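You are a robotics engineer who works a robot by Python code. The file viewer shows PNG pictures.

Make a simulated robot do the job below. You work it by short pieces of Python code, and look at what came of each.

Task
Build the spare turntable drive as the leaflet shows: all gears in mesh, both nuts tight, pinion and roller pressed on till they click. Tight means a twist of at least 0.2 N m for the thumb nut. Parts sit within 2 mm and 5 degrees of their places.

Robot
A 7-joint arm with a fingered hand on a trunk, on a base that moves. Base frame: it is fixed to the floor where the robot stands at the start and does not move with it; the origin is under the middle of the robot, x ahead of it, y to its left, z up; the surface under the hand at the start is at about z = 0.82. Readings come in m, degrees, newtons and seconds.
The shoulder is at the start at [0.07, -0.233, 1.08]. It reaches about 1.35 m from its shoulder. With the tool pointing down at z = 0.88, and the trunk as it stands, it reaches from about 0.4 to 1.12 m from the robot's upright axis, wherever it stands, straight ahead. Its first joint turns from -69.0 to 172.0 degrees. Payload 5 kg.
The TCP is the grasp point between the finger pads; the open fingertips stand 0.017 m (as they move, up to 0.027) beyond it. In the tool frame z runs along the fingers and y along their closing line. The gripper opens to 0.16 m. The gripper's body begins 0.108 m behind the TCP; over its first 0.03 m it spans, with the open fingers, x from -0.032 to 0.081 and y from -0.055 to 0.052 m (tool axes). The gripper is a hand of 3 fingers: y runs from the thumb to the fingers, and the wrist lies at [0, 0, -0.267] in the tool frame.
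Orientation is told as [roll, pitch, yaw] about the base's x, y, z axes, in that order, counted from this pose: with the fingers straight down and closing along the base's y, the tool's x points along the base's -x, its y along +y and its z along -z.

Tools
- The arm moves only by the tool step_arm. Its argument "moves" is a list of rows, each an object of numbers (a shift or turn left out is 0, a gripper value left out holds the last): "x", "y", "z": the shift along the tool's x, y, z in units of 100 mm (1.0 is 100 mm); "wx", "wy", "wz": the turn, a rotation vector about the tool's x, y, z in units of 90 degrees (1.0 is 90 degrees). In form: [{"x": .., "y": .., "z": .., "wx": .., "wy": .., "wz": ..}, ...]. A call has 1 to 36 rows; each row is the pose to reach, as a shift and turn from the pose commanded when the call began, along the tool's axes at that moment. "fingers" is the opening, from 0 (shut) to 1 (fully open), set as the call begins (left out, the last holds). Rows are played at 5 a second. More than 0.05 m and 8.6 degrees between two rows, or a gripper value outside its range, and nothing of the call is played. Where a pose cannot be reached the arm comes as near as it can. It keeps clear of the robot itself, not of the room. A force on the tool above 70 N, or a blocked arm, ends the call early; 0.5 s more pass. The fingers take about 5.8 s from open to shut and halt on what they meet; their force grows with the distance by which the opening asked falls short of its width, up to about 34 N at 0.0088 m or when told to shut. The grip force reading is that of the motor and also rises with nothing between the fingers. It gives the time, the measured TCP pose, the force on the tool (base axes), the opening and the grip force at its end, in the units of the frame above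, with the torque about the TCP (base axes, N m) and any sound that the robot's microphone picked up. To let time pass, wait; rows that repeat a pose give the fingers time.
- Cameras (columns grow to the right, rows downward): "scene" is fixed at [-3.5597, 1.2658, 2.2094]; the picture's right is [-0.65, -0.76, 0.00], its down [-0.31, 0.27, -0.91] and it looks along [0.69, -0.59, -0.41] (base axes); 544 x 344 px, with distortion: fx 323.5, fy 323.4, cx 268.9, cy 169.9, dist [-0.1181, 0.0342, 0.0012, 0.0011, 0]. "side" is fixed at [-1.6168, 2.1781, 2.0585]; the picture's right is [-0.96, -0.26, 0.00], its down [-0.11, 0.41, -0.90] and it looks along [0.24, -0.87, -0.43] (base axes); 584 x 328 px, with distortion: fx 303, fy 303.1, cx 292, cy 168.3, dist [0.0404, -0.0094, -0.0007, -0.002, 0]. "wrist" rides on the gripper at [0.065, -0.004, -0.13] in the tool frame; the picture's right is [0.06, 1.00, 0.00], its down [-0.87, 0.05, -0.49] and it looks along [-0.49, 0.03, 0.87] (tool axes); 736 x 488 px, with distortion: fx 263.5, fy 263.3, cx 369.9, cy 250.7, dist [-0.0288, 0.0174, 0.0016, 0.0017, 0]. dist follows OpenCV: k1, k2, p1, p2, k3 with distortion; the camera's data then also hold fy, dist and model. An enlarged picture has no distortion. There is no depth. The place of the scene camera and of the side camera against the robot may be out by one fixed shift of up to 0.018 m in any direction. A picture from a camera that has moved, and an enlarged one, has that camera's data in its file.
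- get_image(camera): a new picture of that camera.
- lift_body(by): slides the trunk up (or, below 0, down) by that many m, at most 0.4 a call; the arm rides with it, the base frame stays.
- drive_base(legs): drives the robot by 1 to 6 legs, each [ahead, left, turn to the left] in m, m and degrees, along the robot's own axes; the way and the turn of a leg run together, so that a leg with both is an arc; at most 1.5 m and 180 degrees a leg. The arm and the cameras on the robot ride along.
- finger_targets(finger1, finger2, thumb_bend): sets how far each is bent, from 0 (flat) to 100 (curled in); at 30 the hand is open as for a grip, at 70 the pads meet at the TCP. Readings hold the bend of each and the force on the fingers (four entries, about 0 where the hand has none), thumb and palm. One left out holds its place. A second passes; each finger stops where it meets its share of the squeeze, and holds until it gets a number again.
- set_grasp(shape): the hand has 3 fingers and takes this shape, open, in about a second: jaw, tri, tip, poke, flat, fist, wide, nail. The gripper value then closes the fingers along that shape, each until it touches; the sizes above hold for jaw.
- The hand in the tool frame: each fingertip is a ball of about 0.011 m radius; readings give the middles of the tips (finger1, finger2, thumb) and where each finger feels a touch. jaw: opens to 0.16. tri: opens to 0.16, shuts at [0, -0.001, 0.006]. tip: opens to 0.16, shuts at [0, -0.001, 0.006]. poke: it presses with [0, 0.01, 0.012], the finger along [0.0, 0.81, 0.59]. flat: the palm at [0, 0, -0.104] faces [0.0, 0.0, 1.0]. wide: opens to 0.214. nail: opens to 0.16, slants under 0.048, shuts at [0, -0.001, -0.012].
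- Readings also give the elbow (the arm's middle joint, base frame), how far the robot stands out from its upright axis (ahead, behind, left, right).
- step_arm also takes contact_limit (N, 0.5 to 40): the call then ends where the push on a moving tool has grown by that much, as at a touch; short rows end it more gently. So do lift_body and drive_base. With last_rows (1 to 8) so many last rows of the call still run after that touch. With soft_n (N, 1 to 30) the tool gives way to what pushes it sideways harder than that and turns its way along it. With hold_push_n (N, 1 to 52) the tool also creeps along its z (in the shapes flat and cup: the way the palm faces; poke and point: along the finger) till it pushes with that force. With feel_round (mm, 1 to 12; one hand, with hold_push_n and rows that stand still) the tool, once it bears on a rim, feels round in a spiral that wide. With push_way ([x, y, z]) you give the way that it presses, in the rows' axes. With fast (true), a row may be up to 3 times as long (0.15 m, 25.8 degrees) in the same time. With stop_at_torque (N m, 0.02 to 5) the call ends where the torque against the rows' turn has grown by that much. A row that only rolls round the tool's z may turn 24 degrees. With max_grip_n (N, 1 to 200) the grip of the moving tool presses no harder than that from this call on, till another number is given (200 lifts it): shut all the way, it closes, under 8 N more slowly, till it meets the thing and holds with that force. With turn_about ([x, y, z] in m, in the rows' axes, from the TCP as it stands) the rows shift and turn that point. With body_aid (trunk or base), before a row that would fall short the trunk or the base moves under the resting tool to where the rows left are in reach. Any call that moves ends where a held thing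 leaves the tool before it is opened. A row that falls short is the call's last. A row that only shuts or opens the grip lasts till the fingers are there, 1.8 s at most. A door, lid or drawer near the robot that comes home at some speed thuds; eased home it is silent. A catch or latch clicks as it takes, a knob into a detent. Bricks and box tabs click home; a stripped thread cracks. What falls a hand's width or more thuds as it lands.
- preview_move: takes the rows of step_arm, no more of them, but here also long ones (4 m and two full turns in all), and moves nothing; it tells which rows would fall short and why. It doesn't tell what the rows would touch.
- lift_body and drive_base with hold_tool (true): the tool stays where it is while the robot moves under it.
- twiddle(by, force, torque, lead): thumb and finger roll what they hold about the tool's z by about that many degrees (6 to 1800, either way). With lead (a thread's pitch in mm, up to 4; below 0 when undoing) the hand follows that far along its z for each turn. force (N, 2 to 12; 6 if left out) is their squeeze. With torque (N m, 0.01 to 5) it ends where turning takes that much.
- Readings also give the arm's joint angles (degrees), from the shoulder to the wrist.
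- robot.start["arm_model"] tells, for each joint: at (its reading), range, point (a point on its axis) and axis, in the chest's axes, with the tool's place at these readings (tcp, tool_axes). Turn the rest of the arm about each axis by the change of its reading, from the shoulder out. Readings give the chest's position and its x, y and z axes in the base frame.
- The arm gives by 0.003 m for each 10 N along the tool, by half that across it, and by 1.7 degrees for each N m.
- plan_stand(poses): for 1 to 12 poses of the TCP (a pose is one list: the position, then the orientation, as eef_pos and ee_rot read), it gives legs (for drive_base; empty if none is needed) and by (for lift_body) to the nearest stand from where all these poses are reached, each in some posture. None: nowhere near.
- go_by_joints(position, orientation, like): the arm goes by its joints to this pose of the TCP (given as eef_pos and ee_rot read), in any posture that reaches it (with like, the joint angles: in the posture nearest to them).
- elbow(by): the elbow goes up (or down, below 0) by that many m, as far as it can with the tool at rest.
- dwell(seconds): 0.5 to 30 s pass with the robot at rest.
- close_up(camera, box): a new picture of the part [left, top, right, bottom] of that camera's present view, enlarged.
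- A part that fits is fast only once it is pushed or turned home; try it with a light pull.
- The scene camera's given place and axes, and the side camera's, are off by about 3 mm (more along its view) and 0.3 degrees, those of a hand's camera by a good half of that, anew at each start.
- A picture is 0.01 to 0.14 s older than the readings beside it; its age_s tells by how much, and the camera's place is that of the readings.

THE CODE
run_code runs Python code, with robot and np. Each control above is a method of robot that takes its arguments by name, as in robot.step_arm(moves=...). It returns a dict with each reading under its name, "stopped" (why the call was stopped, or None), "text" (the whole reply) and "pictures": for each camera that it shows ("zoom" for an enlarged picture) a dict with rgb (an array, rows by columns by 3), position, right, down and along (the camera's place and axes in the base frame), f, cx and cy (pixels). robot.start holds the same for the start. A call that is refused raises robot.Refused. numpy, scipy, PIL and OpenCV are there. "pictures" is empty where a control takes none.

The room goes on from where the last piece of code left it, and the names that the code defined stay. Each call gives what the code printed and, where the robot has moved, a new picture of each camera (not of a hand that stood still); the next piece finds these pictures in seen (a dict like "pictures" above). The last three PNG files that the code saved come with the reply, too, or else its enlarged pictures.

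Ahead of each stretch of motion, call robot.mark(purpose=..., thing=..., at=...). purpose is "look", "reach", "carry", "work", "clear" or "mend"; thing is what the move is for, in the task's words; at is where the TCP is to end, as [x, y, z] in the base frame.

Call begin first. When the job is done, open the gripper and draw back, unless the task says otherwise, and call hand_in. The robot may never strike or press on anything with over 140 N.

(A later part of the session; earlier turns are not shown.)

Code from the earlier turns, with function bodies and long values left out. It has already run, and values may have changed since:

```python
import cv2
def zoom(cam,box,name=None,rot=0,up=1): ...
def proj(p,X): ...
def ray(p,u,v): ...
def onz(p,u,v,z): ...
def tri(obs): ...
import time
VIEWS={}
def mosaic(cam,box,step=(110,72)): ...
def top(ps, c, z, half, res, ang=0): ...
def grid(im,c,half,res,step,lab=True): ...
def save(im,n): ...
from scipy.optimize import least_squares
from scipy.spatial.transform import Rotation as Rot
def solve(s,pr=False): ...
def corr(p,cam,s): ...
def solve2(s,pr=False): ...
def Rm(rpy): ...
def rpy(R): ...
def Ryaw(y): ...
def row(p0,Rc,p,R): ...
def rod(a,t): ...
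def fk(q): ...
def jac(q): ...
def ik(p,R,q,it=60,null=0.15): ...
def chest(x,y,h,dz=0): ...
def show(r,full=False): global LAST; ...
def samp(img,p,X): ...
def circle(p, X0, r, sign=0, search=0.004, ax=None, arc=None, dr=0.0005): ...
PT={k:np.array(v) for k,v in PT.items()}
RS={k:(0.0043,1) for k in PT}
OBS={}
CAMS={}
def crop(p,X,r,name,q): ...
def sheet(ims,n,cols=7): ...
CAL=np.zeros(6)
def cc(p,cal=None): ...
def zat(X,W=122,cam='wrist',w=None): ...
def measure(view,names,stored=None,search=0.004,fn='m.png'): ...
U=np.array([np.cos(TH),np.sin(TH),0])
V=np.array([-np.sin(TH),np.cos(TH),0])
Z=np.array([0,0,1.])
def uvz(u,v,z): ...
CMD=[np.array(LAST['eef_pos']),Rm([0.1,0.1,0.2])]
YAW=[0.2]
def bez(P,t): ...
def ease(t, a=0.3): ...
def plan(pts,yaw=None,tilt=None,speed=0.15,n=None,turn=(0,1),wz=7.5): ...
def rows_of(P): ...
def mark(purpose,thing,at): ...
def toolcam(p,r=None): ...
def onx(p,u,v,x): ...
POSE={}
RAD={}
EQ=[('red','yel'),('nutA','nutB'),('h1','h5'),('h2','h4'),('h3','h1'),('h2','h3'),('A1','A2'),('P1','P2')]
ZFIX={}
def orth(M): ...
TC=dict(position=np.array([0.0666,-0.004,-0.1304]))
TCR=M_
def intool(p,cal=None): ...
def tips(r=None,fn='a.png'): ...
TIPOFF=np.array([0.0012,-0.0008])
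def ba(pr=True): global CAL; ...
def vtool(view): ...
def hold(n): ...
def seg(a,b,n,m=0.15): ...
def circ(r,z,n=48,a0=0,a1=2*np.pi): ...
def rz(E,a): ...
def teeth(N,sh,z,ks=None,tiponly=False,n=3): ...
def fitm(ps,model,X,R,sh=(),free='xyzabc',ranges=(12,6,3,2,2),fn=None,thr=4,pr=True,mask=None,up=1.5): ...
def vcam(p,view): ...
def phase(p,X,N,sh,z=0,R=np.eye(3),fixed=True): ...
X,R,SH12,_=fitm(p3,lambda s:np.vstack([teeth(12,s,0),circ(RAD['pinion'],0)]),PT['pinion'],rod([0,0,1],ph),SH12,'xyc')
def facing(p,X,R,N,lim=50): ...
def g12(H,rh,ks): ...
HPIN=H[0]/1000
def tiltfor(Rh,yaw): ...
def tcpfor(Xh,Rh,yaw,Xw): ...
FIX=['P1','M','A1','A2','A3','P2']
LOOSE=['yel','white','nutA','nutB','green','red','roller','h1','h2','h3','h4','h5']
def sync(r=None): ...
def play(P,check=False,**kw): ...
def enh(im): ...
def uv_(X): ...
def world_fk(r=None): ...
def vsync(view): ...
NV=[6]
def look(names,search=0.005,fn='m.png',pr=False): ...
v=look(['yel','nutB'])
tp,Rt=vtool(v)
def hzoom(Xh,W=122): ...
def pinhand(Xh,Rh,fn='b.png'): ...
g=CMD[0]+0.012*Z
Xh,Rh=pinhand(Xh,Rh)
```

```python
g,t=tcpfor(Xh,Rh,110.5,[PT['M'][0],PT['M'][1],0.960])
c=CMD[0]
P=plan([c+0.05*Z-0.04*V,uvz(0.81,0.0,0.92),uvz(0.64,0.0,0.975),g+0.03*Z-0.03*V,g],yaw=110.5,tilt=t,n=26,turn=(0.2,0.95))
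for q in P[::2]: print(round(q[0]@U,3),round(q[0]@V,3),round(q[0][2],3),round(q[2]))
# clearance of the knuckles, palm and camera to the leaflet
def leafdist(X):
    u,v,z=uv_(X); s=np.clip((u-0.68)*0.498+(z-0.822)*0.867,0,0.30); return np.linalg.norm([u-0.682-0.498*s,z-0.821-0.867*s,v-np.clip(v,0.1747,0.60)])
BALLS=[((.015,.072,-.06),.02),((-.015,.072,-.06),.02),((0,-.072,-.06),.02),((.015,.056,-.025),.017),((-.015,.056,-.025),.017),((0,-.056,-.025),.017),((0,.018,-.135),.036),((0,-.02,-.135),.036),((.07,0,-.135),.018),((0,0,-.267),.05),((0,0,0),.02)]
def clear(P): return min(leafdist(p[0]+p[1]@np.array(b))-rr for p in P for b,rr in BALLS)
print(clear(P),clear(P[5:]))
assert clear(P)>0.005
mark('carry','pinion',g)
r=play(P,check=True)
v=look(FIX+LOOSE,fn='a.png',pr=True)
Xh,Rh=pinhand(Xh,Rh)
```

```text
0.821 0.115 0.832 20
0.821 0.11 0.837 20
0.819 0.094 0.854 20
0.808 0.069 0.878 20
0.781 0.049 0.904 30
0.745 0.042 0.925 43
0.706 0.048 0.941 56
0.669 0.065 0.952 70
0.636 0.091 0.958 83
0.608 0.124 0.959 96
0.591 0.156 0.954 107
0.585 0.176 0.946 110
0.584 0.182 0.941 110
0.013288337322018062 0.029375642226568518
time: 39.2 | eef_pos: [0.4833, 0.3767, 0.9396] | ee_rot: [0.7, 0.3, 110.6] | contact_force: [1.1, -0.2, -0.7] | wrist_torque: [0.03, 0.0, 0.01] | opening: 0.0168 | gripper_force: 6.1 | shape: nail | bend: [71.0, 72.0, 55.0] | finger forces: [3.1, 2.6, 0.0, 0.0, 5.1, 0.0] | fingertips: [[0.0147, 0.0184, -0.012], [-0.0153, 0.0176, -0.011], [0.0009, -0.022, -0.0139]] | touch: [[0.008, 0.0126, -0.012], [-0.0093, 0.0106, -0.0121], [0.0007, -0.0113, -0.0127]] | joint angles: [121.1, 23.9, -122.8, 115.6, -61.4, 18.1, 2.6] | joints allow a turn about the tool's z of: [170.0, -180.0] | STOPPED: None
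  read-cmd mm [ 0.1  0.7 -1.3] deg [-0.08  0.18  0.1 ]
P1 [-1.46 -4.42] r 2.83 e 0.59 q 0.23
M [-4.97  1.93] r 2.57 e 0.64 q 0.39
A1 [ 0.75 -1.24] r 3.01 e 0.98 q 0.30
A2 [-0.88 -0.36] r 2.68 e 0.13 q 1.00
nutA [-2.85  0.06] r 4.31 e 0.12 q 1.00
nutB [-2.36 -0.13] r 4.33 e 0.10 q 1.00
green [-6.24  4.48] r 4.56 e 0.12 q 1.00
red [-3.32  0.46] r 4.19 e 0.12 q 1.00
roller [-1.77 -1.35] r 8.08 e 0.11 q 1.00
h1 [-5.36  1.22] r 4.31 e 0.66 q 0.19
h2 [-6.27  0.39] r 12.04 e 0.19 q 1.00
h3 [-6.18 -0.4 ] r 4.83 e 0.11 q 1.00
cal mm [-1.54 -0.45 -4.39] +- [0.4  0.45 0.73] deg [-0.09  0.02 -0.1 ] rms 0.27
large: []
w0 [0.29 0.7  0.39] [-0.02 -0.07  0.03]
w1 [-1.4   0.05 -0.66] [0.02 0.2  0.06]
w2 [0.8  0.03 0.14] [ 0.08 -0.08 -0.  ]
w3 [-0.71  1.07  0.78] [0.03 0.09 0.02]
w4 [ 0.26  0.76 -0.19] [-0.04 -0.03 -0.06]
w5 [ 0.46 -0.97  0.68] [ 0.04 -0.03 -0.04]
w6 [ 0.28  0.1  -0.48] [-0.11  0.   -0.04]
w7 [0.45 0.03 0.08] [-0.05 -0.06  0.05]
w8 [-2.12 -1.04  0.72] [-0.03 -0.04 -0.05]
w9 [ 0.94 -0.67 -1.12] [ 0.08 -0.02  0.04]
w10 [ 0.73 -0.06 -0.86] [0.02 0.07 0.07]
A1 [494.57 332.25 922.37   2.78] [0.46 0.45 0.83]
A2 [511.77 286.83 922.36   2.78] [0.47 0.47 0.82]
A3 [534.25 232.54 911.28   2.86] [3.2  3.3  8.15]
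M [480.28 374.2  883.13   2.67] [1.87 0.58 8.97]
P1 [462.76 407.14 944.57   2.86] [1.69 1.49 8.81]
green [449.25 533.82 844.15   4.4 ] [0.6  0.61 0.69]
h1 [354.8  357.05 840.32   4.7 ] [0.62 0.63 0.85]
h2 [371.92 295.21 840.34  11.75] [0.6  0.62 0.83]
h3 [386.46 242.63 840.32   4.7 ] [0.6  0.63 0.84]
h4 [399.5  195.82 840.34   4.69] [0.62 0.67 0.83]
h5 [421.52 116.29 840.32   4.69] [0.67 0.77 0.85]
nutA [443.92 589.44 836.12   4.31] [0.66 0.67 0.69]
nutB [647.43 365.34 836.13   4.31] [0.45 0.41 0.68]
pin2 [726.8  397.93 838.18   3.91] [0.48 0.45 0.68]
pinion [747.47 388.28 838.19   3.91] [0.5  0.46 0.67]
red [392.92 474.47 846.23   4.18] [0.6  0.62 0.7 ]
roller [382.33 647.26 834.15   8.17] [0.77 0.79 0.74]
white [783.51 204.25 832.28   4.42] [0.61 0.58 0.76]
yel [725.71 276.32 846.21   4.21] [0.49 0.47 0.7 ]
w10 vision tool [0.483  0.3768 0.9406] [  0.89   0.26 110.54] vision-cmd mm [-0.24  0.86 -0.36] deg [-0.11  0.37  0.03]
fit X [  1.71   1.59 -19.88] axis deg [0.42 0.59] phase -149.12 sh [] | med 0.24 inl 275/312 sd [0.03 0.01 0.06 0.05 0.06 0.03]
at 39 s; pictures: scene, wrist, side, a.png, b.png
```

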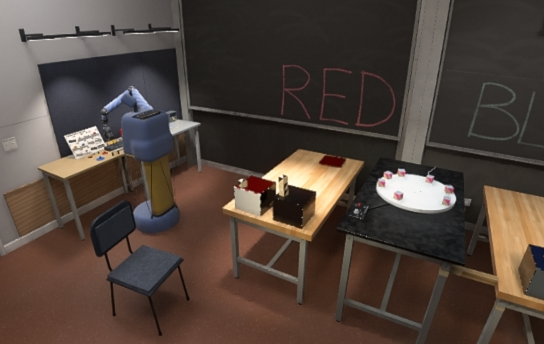

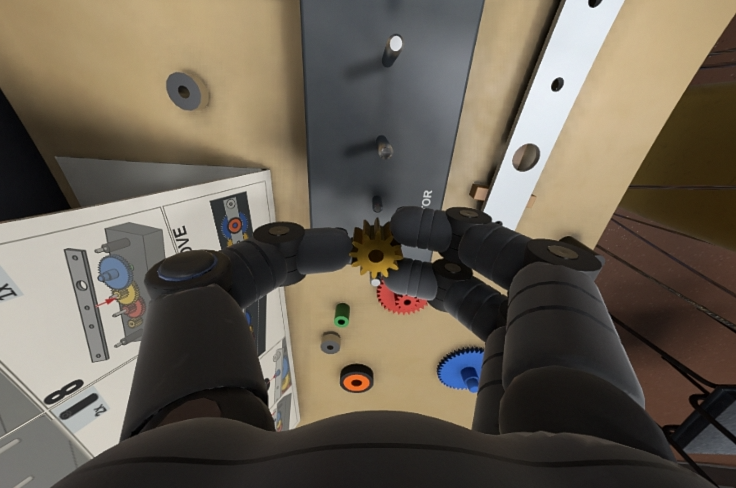

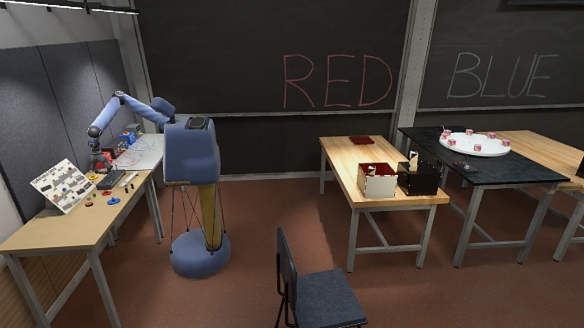

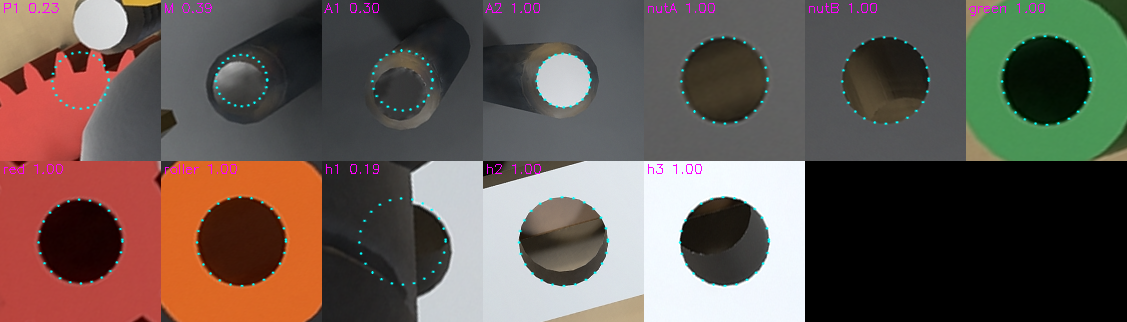

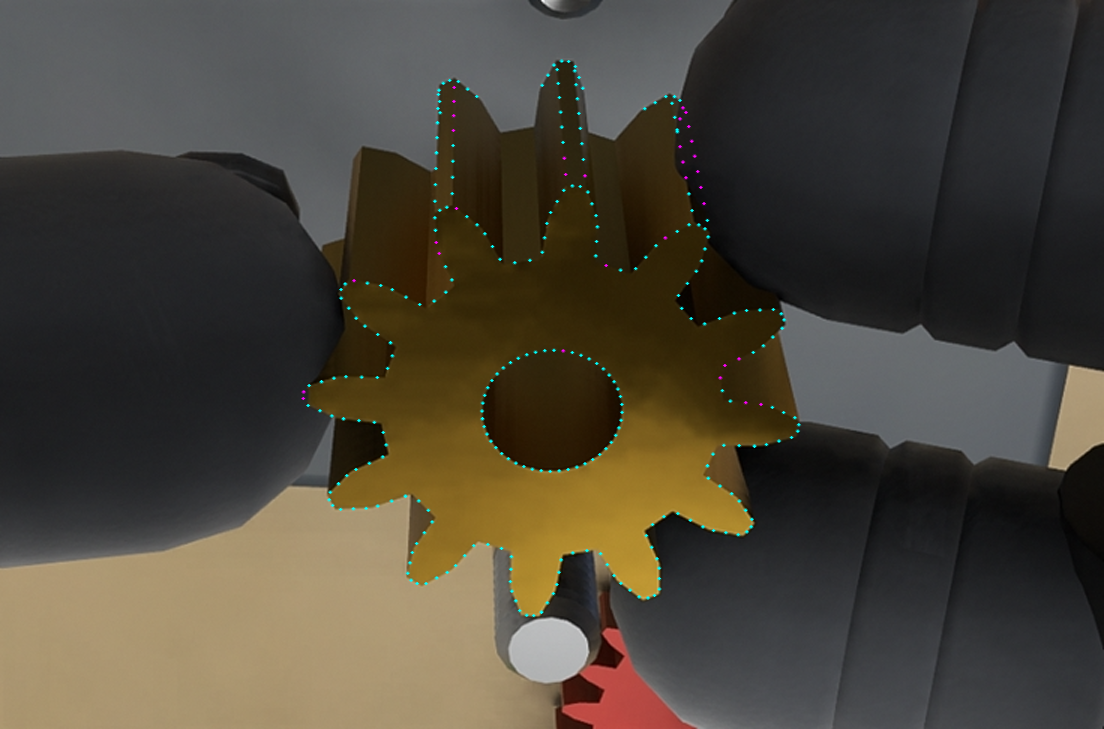

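```python
ZP=dict(P1=.931,P2=.931,M=.889,A1=.9224,A2=.9224,A3=.9195)
def ba(pr=True):
    global CAL
    vs=sorted({v for v,n in OBS},key=lambda s:int(s[1:])); ns=sorted({n for v,n in OBS}); keys=list(OBS)
    iv=np.array([vs.index(v) for v,n in keys]); jn=np.array([ns.index(n) for v,n in keys])
    D=np.array([OBS[k][0] for k in keys]); AR=np.array([OBS[k][1] for k in keys])
    CP=np.array([CAMS[v][0] for v in vs]); CR=np.array([orth(CAMS[v][1]) for v in vs]); lv=TCR.T@TC['position']
    zp=np.array([ZP.get(n,PT[n][2]) for n in ns])
    def un(x):
        cal=x[:6]; e=x[6:6+6*len(vs)].reshape(-1,6); X=x[6+6*len(vs):].reshape(-1,4)
        E=Rot.from_rotvec(e[:,3:]).as_matrix(); lever=CR@lv
        pos=CP+CR@cal[:3]+e[:,:3]+np.einsum('nij,nj->ni',E,lever)-lever
        return cal,e,X,pos,E@CR@Rot.from_rotvec(cal[3:]).as_matrix()
    def f(x):
        cal,e,X,pos,R=un(x); d=np.einsum('nji,nj->ni',R[iv],X[jn,:3]-pos[iv]); L=np.linalg.norm(d,axis=1)
        r1=((d/L[:,None]-D)/0.00012).ravel(); r1=r1/(1+r1**2/9)**0.35
        ex=[(X[ns.index(a),2]-X[ns.index(b),2])/0.0001 for a,b in EQ if a in ns and b in ns]+[(X[ns.index(a),2]-z)/s for a,(z,s) in ZFIX.items()]
        tip=(-cal[:3]-np.cross(cal[3:],[0,0,0.15]))[:2]
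        return np.r_[r1,(X[jn,3]/L-AR)/0.0003,(e[:,:3]/0.001).ravel(),(e[:,3:]/0.002).ravel(),cal[:3]/[0.0018,0.0018,0.003],cal[3:]/0.003,ex,(tip-TIPOFF)/0.0001,(X[:,2]-zp)/0.004,(cal-CALFIX)/1e-5 if CALFIX is not None else []]
    x0=np.r_[CAL,np.concatenate([POSE[v][2] if v in POSE else np.zeros(6) for v in vs]),np.concatenate([np.r_[PT[n],RS[n][0]] for n in ns])]
    s=least_squares(f,x0,x_scale=0.001); cal,e,X,pos,R=un(s.x); CAL=cal.copy()
    sd=np.sqrt(np.diag(np.linalg.inv(s.jac.T@s.jac)))
    for i,v in enumerate(vs): POSE[v]=(pos[i],R[i],e[i])
    for i,n in enumerate(ns): PT[n]=X[i,:3].copy(); RAD[n]=X[i,3]
    rr=np.linalg.norm(s.fun[:3*len(keys)].reshape(-1,3),axis=1)
    print('cal mm',(cal[:3]*1000).round(2),'deg',np.degrees(cal[3:]).round(2),'rms',np.sqrt(np.mean(s.fun[:3*len(keys)]**2)).round(2),'large:',[(k,round(a,1)) for k,a in zip(keys,rr) if a>2.5],'| last',(e[-1,:3]*1000).round(2),np.degrees(e[-1,3:]).round(2))
    if pr:
        for i,n in enumerate(ns): print(n,(X[i]*1000).round(2),(sd[6+6*len(vs)+4*i:][:3]*1000).round(2))
CALFIX=None
for n in ZP: PT[n][2]=ZP[n]
ba(False)
for n in FIX: RS[n]=(RS[n][0],0)
RS['M']=(0.0026,0); RS['P1']=RS['P2']=(0.003,0)
measure(v,['P1','M','A1'],search=0.002,fn='a.png'); ba()
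for a,b in[('P1','M'),('M','A1'),('A1','A2'),('A2','A3'),('P1','A1'),('h4','h5'),('h3','h4'),('h2','h3'),('h1','h2')]: print(a,b,(np.linalg.norm((PT[a]-PT[b])[:2])*1000).round(2),np.degrees(np.arctan2(*(PT[a]-PT[b])[1::-1])).round(2))
```

```text
cal mm [-1.28  0.51 -4.31] deg [-0.1   0.03 -0.1 ] rms 0.28 large: [] | last [ 1.82 -0.18 -0.97] [0.02 0.03 0.05]
P1 [-1.53  0.23] r 2.98 e 0.16 q 1.00
M [-1.59  1.41] r 2.62 e 0.52 q 0.46
A1 [-1.97  0.26] r 2.79 e 0.16 q 0.91
cal mm [-1.28  0.51 -4.38] deg [-0.1   0.03 -0.1 ] rms 0.28 large: [] | last [ 1.79 -0.15 -0.96] [0.02 0.03 0.05]
A1 [495.03 332.83 922.62   2.78] [0.55 0.5  0.62]
A2 [512.21 287.38 922.63   2.78] [0.55 0.51 0.64]
A3 [531.87 235.99 918.85   2.8 ] [1.58 1.65 3.83]
M [479.68 374.61 888.66   2.63] [0.96 0.53 3.92]
P1 [465.83 410.05 930.59   2.99] [0.58 0.54 0.58]
green [449.76 534.54 844.37   4.4 ] [0.69 0.67 0.58]
h1 [355.23 357.68 840.53   4.7 ] [0.77 0.74 0.69]
h2 [372.34 295.81 840.55  11.75] [0.76 0.73 0.67]
h3 [386.87 243.2  840.54   4.7 ] [0.76 0.75 0.68]
h4 [399.92 196.38 840.55   4.69] [0.78 0.78 0.67]
h5 [421.93 116.81 840.53   4.7 ] [0.84 0.89 0.69]
nutA [444.44 590.19 836.33   4.31] [0.76 0.75 0.58]
nutB [648.05 365.93 836.35   4.31] [0.43 0.36 0.58]
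pin2 [727.51 398.54 838.46   3.91] [0.44 0.37 0.58]
pinion [748.18 388.86 838.47   3.91] [0.45 0.39 0.57]
red [393.38 475.15 846.43   4.19] [0.73 0.7  0.58]
roller [382.82 648.07 834.33   8.18] [0.9  0.91 0.64]
white [784.31 204.65 832.45   4.42] [0.62 0.57 0.63]
yel [726.44 276.8  846.41   4.22] [0.49 0.42 0.58]
P1 M 38.05 111.34
M A1 44.51 110.18
A1 A2 48.59 110.71
A2 A3 55.02 110.93
P1 A1 82.55 110.71
h4 h5 82.56 105.46
h3 h4 48.6 105.57
h2 h3 54.58 105.44
h1 h2 64.19 105.46
at 39 s; pictures: a.png
```

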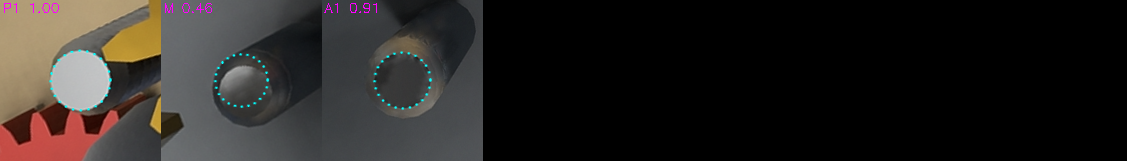

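```python
def row_dir():
    d=(PT['P1']-PT['A2'])*[1,1,0]; return d/np.linalg.norm(d)
d=row_dir()
PT['M']=PT['A1']+0.0446*d; PT['M'][2]=ZP['M']=0.8907
PT['A3']=PT['A2']-0.0546*d; PT['A3'][2]=ZP['A3']=0.9196
PT['P2']=PT['A2']-0.1188*d; PT['P2'][2]=ZP['P2']=0.9306
pm=vcam(VIEWS[v][-2],v); X,r_,e,q=circle(pm,PT['M'],0.0026,-1,0.001); print(X,r_,e,q)
im=top(pm,X,X[2],0.008,0.00003); 
cv2.circle(im,(267,267),int(r_/0.00003),(0,255,255),1); save(im,'a.png')
def addobs(view,n,pc,X,r):
    Rw=np.c_[pc['right'],pc['down'],pc['along']]; dd=Rw.T@(X-pc['position']); OBS[view,n]=(dd/np.linalg.norm(dd),r/np.linalg.norm(dd))
if q>0.7: addobs(v,'M',pm,X,r_); ba(False); print(PT['M'],np.linalg.norm((PT['M']-PT['A1'])[:2]))
# foot of the pins in the first view
for n,rr in[('A1',.004),('A2',.004),('A3',.004),('M',.0038)]:
    X0=PT[n]*[1,1,0]+0.8686*Z; p=min(VIEWS['w0'],key=lambda p:np.abs((proj(p,X0)-[368,243])/[368,243]).max()); p=vcam(p,'w0')
    a=np.arctan2(*(p['position']-X0)[1::-1])
    fitm(p,lambda s:circ(s[0]/1000,0,30,a-1.4,a+1.4),X0,np.eye(3),[rr*1000],free='z',ranges=(5,3,2))
Xh,Rh=pinhand(Xh,Rh)
```

```text
[0.4793 0.3745 0.8907] 0.0025682542920044027 0.1980124417184352 0.6222222222222222
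fit X [495.03 332.83 870.59] axis deg [0. 0.] phase 0.0 sh [3.97] | med 0.21 inl 30/30 sd [0.41 0.08]
fit X [512.21 287.38 870.49] axis deg [0. 0.] phase 0.0 sh [3.94] | med 0.03 inl 30/30 sd [0.28 0.07]
fit X [531.53 236.31 870.78] axis deg [0. 0.] phase 0.0 sh [4.04] | med 0.24 inl 30/30 sd [0.29 0.11]
fit X [479.25 374.55 871.15] axis deg [0. 0.] phase 0.0 sh [3.81] | med 0.01 inl 30/30 sd [0.47 0.07]
fit X [  0.89   1.92 -20.35] axis deg [0.41 0.59] phase -149.12 sh [] | med 0.24 inl 278/312 sd [0.03 0.01 0.06 0.06 0.06 0.03]
at 39 s; pictures: a.png, b.png
```

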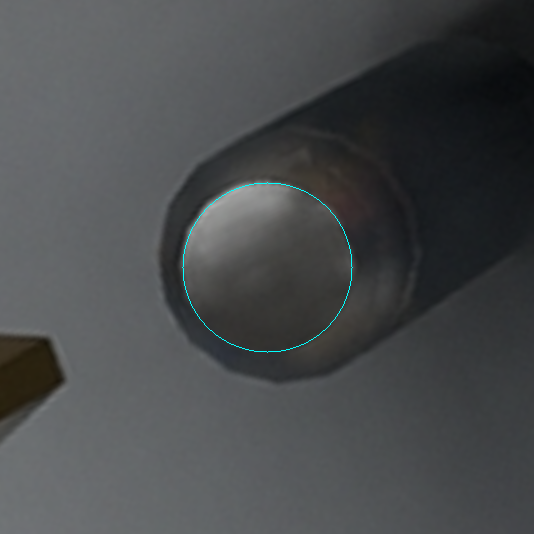

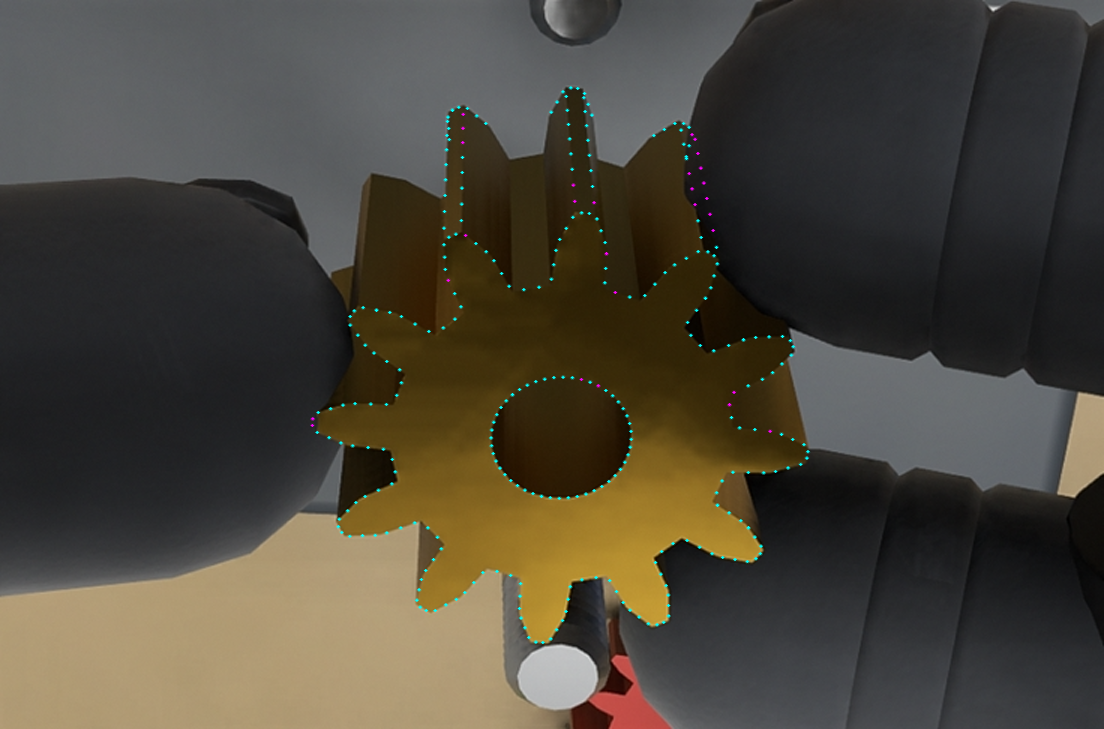

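```python
addobs(v,'M',pm,X,r_); ba(False); CALFIX=CAL.copy(); ZB=0.8706; ZT=0.8205
p3=vcam(VIEWS['w3'][2],'w3'); ph=phase(p3,PT['pinion'],12,SH12)
X,R,SH12,_=fitm(p3,lambda s:np.vstack([teeth(12,s,0),circ(RAD['pinion'],0)]),PT['pinion'],rod([0,0,1],ph),SH12,'xyc'); HPIN=0.018
Xh,Rh=pinhand(Xh,Rh)
vsync(v)
g,t=tcpfor(Xh,Rh,110.7,PT['M']+(HPIN+0.003)*Z)
mark('carry','pinion',g)
r=play(plan([g+0.03*Z,g],yaw=110.7,tilt=t,n=8),check=True)
v=look(['P1','A1','A2','nutA','nutB','green','roller','h2','h3'],fn='a.png')
Xh,Rh=pinhand(Xh,Rh)
def where(v,Xh,Rh,H,pin):
    tp,Rt=vtool(v); T=tp+Rt@Xh; a=Rt@Rh[:,2]; B=T-a*H; e=B-PT[pin]
    print('bottom-pin top (u,v,z) mm',(uv_(e)*1000).round(2),'lean deg',np.degrees(uv_(a)[:2]).round(2),'bottom over base',round((B[2]-ZB)*1000,2)); return T,B,Rt@Rh
where(v,Xh,Rh,HPIN,'M')
```

```text
cal mm [-1.28  0.5  -4.37] deg [-0.1   0.03 -0.1 ] rms 0.28 large: [] | last [ 1.78 -0.15 -0.96] [0.01 0.03 0.05]
fit X [748.19 388.87 838.47] axis deg [0. 0.] phase 5.46 sh [ 9.52  1.48 12.02  1.34 13.94  0.52] | med 0.23 inl 229/240 sd [0.01 0.01 0.03 0.01 0.02 0.06 0.02 0.01 0.02]
fit X [  0.39   1.98 -19.51] axis deg [0.69 0.54] phase -149.12 sh [] | med 0.23 inl 275/312 sd [0.03 0.01 0.06 0.05 0.06 0.03]
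vision-cmd mm [ 0.81  0.76 -0.46] deg [-0.12  0.33  0.02]
time: 41.2 | eef_pos: [0.4795, 0.3743, 0.8917] | ee_rot: [0.5, 1.2, 110.6] | contact_force: [-0.1, 0.0, 0.0] | wrist_torque: [-0.02, -0.01, -0.03] | opening: 0.0164 | gripper_force: 5.9 | shape: nail | bend: [72.0, 72.0, 56.0] | finger forces: [3.1, 2.5, 0.1, 0.0, 4.8, 0.1] | fingertips: [[0.0147, 0.0184, -0.012], [-0.0153, 0.0176, -0.011], [0.0011, -0.022, -0.0125]] | touch: [[0.0084, 0.0135, -0.0124], [-0.009, 0.0113, -0.0113], [0.0, -0.0133, -0.013]] | joint angles: [117.8, 22.8, -124.5, 115.7, -60.0, 13.9, 3.3] | joints allow a turn about the tool's z of: [170.0, -180.0] | STOPPED: None
  read-cmd mm [-1.4 -1.  -0.4] deg [-0.46 -0.22 -0.1 ]
P1 [-1.53 -0.7 ] r 2.98 e 0.23 q 0.80
A1 [-1.63 -0.47] r 2.76 e 0.21 q 0.88
A2 [-1.71 -0.26] r 2.77 e 0.19 q 0.84
nutA [-1.65 -0.43] r 4.31 e 0.10 q 1.00
nutB [-1.91 -0.36] r 4.32 e 0.08 q 1.00
green [-1.65 -0.54] r 4.39 e 0.15 q 1.00
roller [-2.69  1.17] r 8.00 e 9.00 q 0.00
h2 [-1.38 -0.28] r 11.72 e 0.19 q 1.00
h3 [-1.42 -0.11] r 4.70 e 0.11 q 1.00
cal mm [-1.28  0.5  -4.37] deg [-0.1   0.03 -0.1 ] rms 0.29 large: [] | last [1.57 0.3  0.28] [-0.03  0.01  0.01]
w11 vision tool [0.4809 0.3752 0.8922] [  0.57   1.05 110.53] vision-cmd mm [ 0.02 -0.09  0.02] deg [-0.35 -0.1  -0.17]
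fit X [  0.34   1.31 -19.03] axis deg [ 0.27 -2.69] phase -149.23 sh [] | med 0.22 inl 280/312 sd [0.03 0.01 0.06 0.06 0.06 0.03]
bottom-pin top (u,v,z) mm [-0.21 -0.23  2.81] lean deg [3.25 0.78] bottom over base 22.63
at 41 s; pictures: scene, wrist, side, a.png, b.png
```

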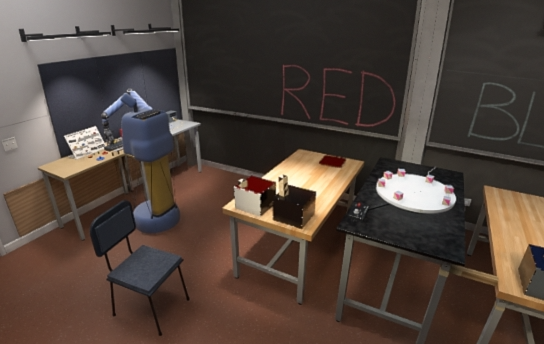

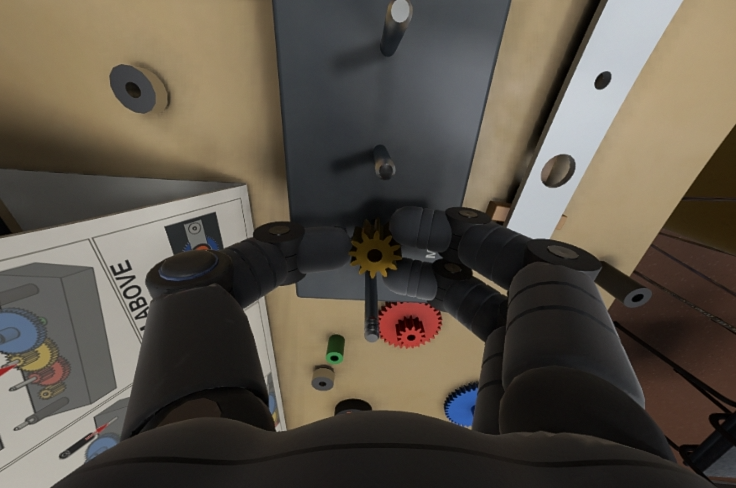

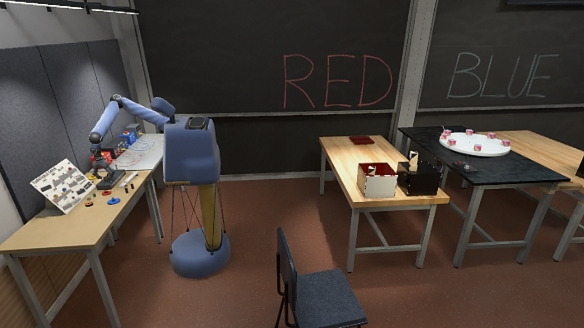

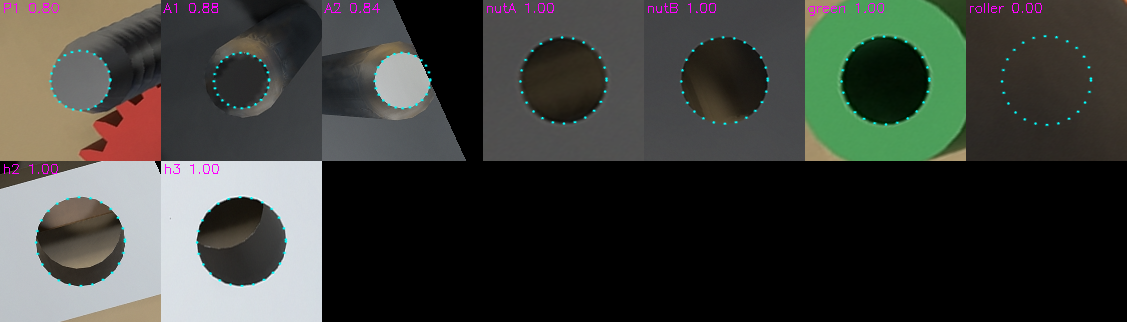

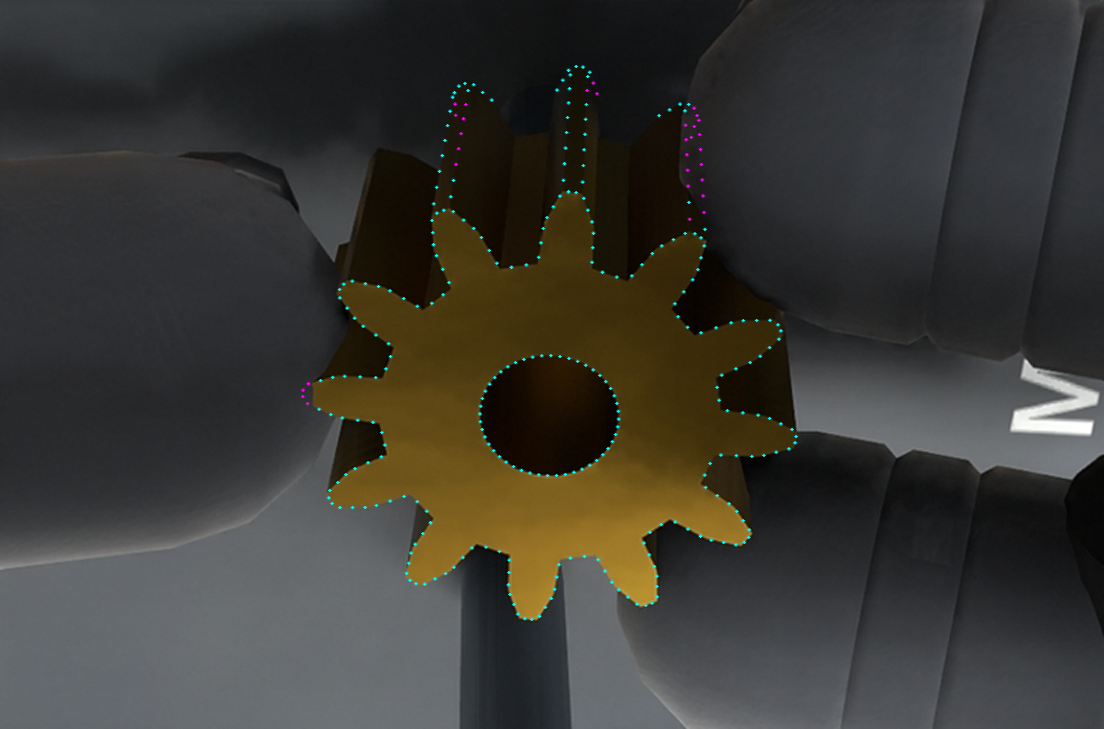

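```python
vsync(v)
def chain(*segs):
    keep=(CMD[0].copy(),CMD[1].copy(),YAW[0]); out=[]
    for s in segs:
        P=s() ; out+=P; CMD[0],CMD[1],YAW[0]=P[-1][0].copy(),P[-1][1].copy(),P[-1][2]
    CMD[0],CMD[1],YAW[0]=keep; return out
def line(g,n): return [(CMD[0]+(g-CMD[0])*(i+1)/n,CMD[1].copy(),YAW[0]) for i in range(n)]
g1,t=tcpfor(Xh,Rh,110.7,PT['M']+(HPIN+0.001)*Z)
g2=g1-0.016*Z
mark('carry','pinion',g2)
r=play(chain(lambda:plan([g1],yaw=110.7,tilt=t,n=3),lambda:line(g2,12)),check=True,contact_limit=3)
v=look(['P1','A1','nutA','nutB','green','h2','h3'],fn='a.png')
Xh,Rh=pinhand(Xh,Rh); where(v,Xh,Rh,HPIN,'M')
```

```text
vision-cmd mm [ 0.02 -0.09  0.02] deg [-0.35 -0.1  -0.17]
time: 44.6 | eef_pos: [0.4797, 0.374, 0.8731] | ee_rot: [-2.6, 0.2, 111.0] | contact_force: [1.0, 2.0, 0.2] | wrist_torque: [-0.03, 0.06, -0.01] | opening: 0.0169 | gripper_force: 6.3 | shape: nail | bend: [72.0, 72.0, 55.0] | finger forces: [3.0, 3.0, 0.0, 0.0, 6.6, 0.0] | fingertips: [[0.0146, 0.017, -0.0119], [-0.0151, 0.0159, -0.0123], [0.0, -0.0223, -0.013]] | touch: [[0.0079, 0.013, -0.0122], [-0.0087, 0.0106, -0.0128], [0.0002, -0.0135, -0.0129]] | joint angles: [116.9, 23.0, -125.4, 117.6, -58.3, 8.5, 4.2] | joints allow a turn about the tool's z of: [170.0, -180.0] | STOPPED: None
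  read-cmd mm [-1.4 -1.6 -1.4] deg [0.03 0.11 0.31]
P1 [-3.04  1.75] r 2.98 e 0.29 q 0.92
A1 [-3.02  1.82] r 2.77 e 0.22 q 0.81
nutA [-2.93  1.88] r 4.31 e 0.10 q 1.00
nutB [-2.7   1.97] r 4.33 e 0.09 q 1.00
green [-2.96  1.79] r 4.40 e 0.10 q 1.00
h2 [-2.79  1.83] r 11.75 e 0.24 q 1.00
h3 [-2.77  1.88] r 4.71 e 0.12 q 1.00
cal mm [-1.28  0.5  -4.37] deg [-0.1   0.03 -0.1 ] rms 0.29 large: [] | last [ 2.69 -1.7  -0.03] [-0.01  0.08 -0.02]
w12 vision tool [0.4806 0.3751 0.8744] [ -2.55   0.17 110.92] vision-cmd mm [-0.5  -0.45 -0.05] deg [0.05 0.16 0.22]
fit X [  0.18   1.4  -19.72] axis deg [-0.17 -0.49] phase -149.26 sh [] | med 0.04 inl 277/312 sd [0.03 0.01 0.06 0.05 0.06 0.03]
bottom-pin top (u,v,z) mm [  0.17  -0.51 -14.21] lean deg [-2.06  0.32] bottom over base 5.46
at 45 s; pictures: scene, wrist, side, a.png, b.png
```

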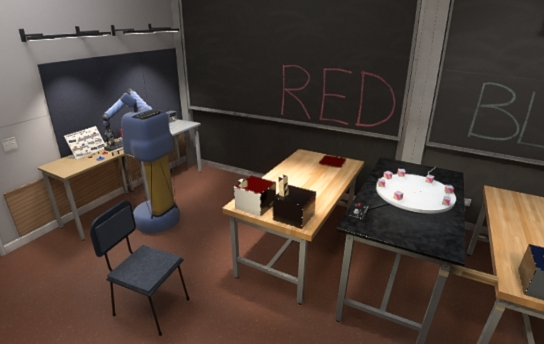

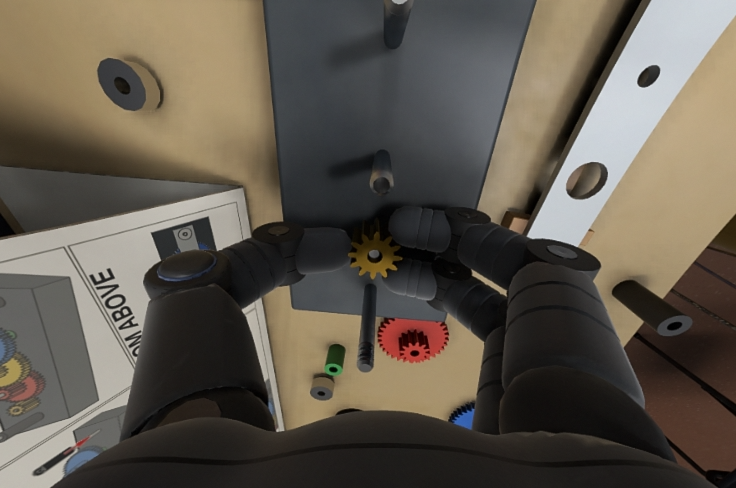

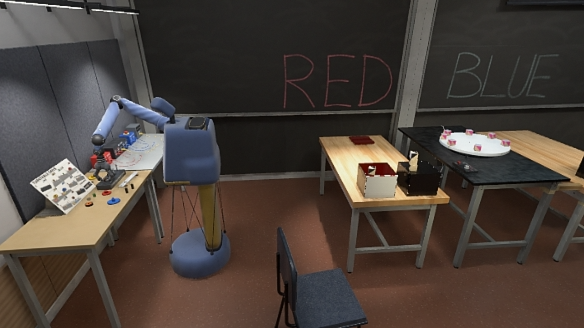

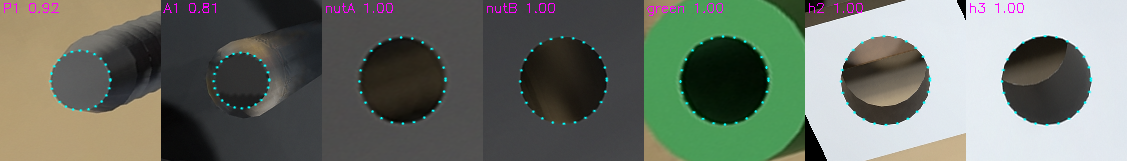

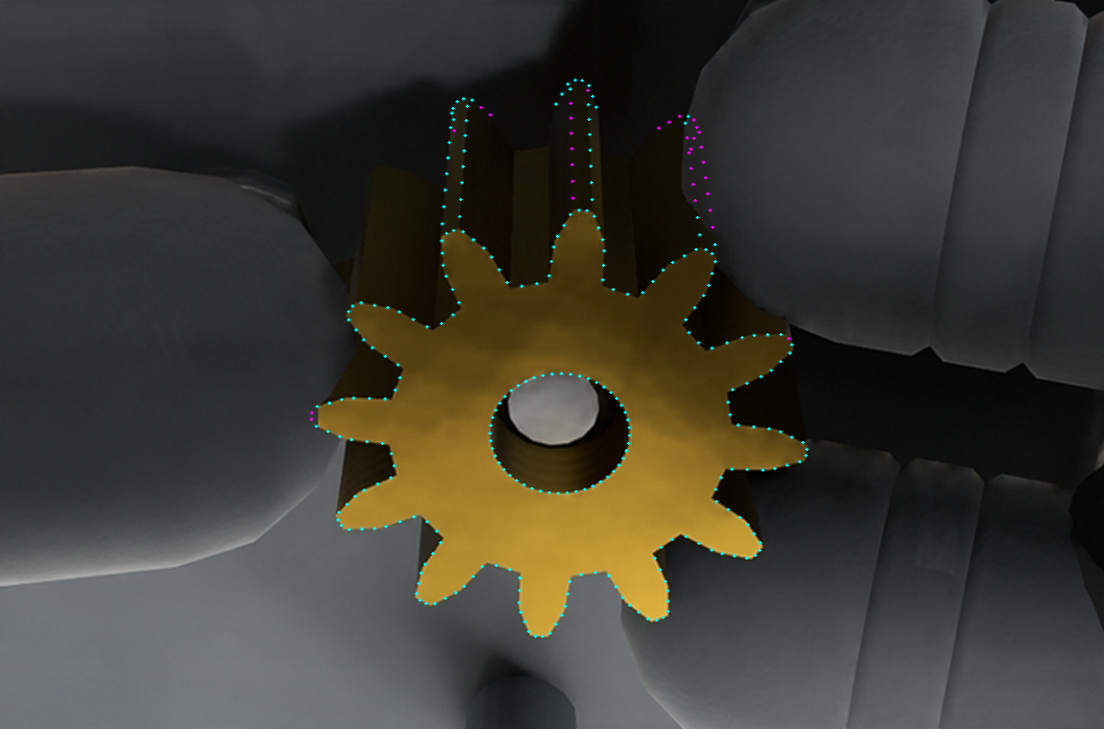

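```python
vsync(v)
I3=np.diag([-1.,1,-1])
Xm=Xh-Rh[:,2]*0.008
g=np.r_[PT['M'][:2],ZB+0.0045+0.010]-Ryaw(110.7)@Xm
g2=g-0.0035*Z
mark('work','pinion',g2)
r=play(chain(lambda:plan([g],yaw=110.7,tilt=[0,0,0],n=3),lambda:line(g2,6)),contact_limit=12,max_grip_n=14)
v=look(['P1','A1','nutA','nutB','green','h2','h3'],fn='a.png')
Xh,Rh=pinhand(Xh,Rh); where(v,Xh,Rh,HPIN,'M')
```

```text
vision-cmd mm [-0.5  -0.45 -0.05] deg [0.05 0.16 0.22]
time: 46.9 | eef_pos: [0.4788, 0.3757, 0.8707] | ee_rot: [-0.7, -0.1, 110.6] | contact_force: [-0.1, -0.4, 0.7] | wrist_torque: [-0.03, 0.02, -0.01] | opening: 0.0153 | gripper_force: 13.9 | shape: nail | bend: [72.0, 72.0, 56.0] | finger forces: [7.5, 7.2, 0.1, 0.0, 12.1, 0.0] | fingertips: [[0.0157, 0.0169, -0.0131], [-0.0151, 0.0159, -0.0123], [-0.0005, -0.0224, -0.0135]] | touch: [[0.0098, 0.0106, -0.0122], [-0.0103, 0.0096, -0.0129], [0.0014, -0.0134, -0.0132]] | joint angles: [116.3, 23.2, -125.2, 116.2, -58.3, 10.6, 3.5] | joints allow a turn about the tool's z of: [170.0, -180.0] | STOPPED: None
  read-cmd mm [-1.3  0.3  0.8] deg [ 0.34 -0.62 -0.1 ]
P1 [-3.21  1.17] r 2.98 e 0.17 q 0.94
A1 [-3.43  1.43] r 2.77 e 0.24 q 0.86
nutA [-2.85  0.68] r 4.31 e 0.11 q 1.00
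nutB [-3.33  1.18] r 4.33 e 0.09 q 1.00
green [-2.96  0.96] r 4.40 e 0.13 q 1.00
h2 [-3.23  1.59] r 11.75 e 0.27 q 1.00
h3 [-3.34  1.61] r 4.72 e 0.13 q 1.00
cal mm [-1.28  0.5  -4.37] deg [-0.1   0.03 -0.1 ] rms 0.29 large: [] | last [ 3.04 -1.33  0.17] [0.05 0.06 0.06]
w13 vision tool [0.4801 0.3753 0.8705] [ -0.53  -0.1  110.42] vision-cmd mm [-0.01 -0.1   0.6 ] deg [ 0.28 -0.46 -0.28]
fit X [  0.25   1.72 -20.02] axis deg [-0.55  0.08] phase -148.46 sh [] | med 0.23 inl 272/312 sd [0.03 0.01 0.06 0.05 0.06 0.03]
bottom-pin top (u,v,z) mm [ -0.04  -0.56 -17.69] lean deg [-0.62  0.45] bottom over base 1.88
at 47 s; pictures: scene, wrist, side, a.png, b.png
```

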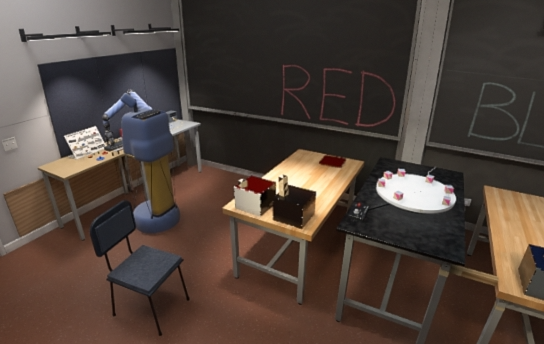

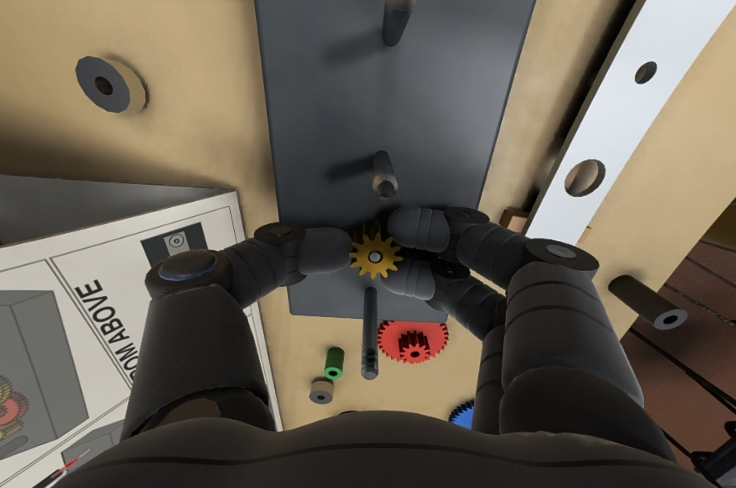

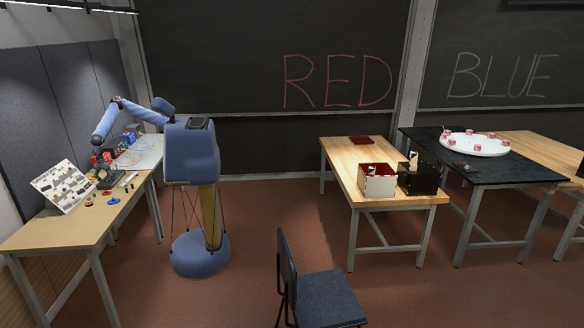

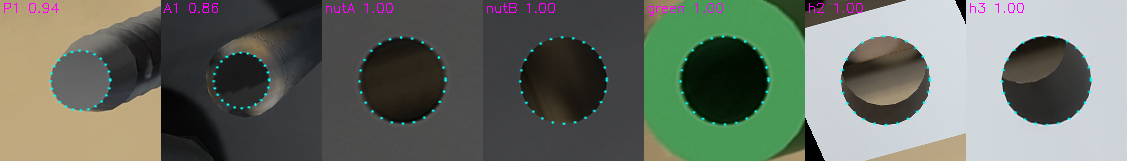

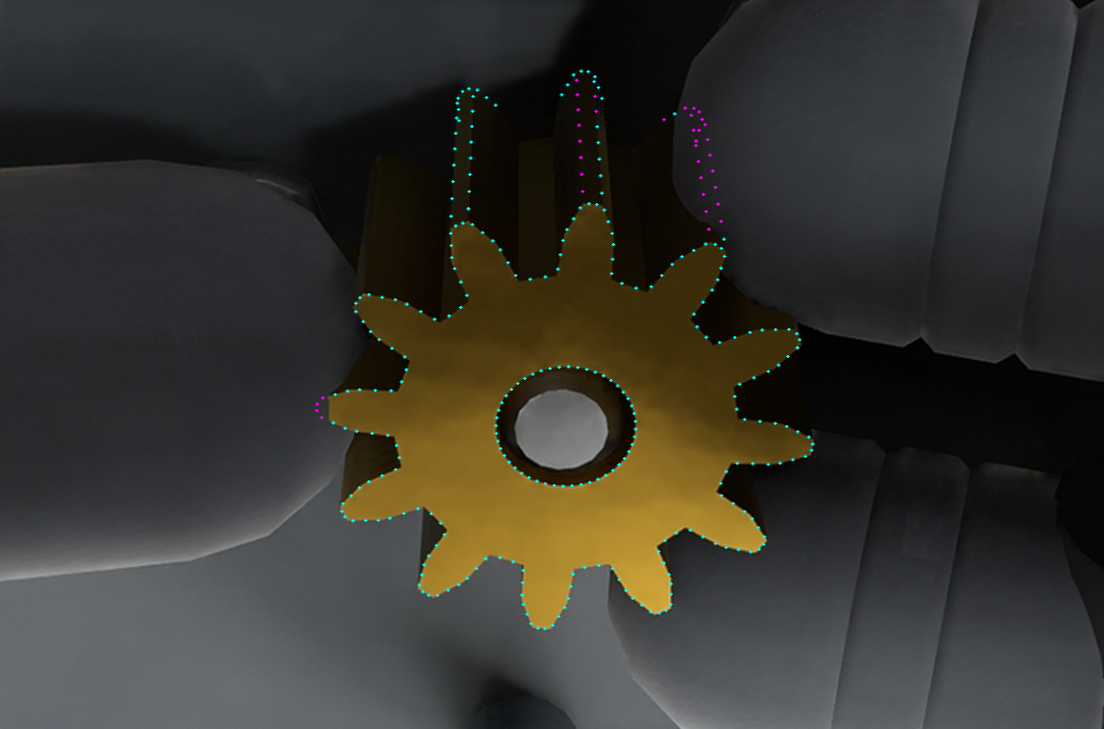

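```python
g2=CMD[0]-0.005*Z+0.0002*V
mark('work','pinion',g2)
r=play(chain(lambda:line(g2,6),lambda:hold(2)),contact_limit=12)
v=look(['P1','A1','nutA','nutB','green','h2','h3'],fn='a.png')
Xh,Rh=pinhand(Xh,Rh); where(v,Xh,Rh,HPIN,'M')
```

```text
time: 48.6 | eef_pos: [0.48, 0.376, 0.8676] | ee_rot: [-0.7, -0.1, 110.6] | contact_force: [-0.4, -2.4, 7.9] | mean force: [-0.22, -3.27, 8.55] | wrist_torque: [0.04, 0.07, 0.04] | opening: 0.0158 | gripper_force: 14.2 | shape: nail | bend: [72.0, 73.0, 56.0] | finger forces: [9.9, 8.9, 0.0, 0.1, 14.4, 0.0] | fingertips: [[0.0157, 0.0169, -0.0131], [-0.0151, 0.0152, -0.0136], [0.0002, -0.022, -0.0138]] | touch: [[0.0097, 0.0107, -0.0125], [-0.0106, 0.0098, -0.0115], [0.0005, -0.0123, -0.0139]] | joint angles: [116.0, 23.1, -125.2, 116.1, -58.3, 10.4, 3.4] | joints allow a turn about the tool's z of: [170.0, -180.0] | heard: snap | STOPPED: None
  read-cmd mm [-0.   0.4  2.7] deg [ 0.34 -0.62 -0.1 ]
P1 [-2.82  0.85] r 3.01 e 0.18 q 0.91
A1 [-2.56  0.5 ] r 2.79 e 0.24 q 0.87
nutA [-3.03  1.24] r 4.33 e 0.11 q 1.00
nutB [-2.24  0.79] r 4.34 e 0.10 q 1.00
green [-2.94  1.02] r 4.43 e 0.17 q 1.00
h2 [-2.66  0.25] r 11.80 e 0.28 q 1.00
h3 [-2.55  0.19] r 4.73 e 0.10 q 1.00
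cal mm [-1.28  0.5  -4.37] deg [-0.1   0.03 -0.1 ] rms 0.29 large: [] | last [ 2.33 -0.42 -0.34] [-0.03  0.01 -0.08]
w14 vision tool [0.4798 0.3759 0.8683] [ -0.54  -0.15 110.48] vision-cmd mm [-0.19  0.25  3.46] deg [ 0.34 -0.45 -0.22]
fit X [  0.56   1.64 -21.18] axis deg [-0.25 -0.47] phase -148.29 sh [] | med 0.24 inl 279/312 sd [0.04 0.01 0.06 0.05 0.07 0.03]
bottom-pin top (u,v,z) mm [  0.01  -0.31 -18.63] lean deg [-0.07  0.1 ] bottom over base 0.9
at 49 s; pictures: scene, wrist, side, a.png, b.png
```

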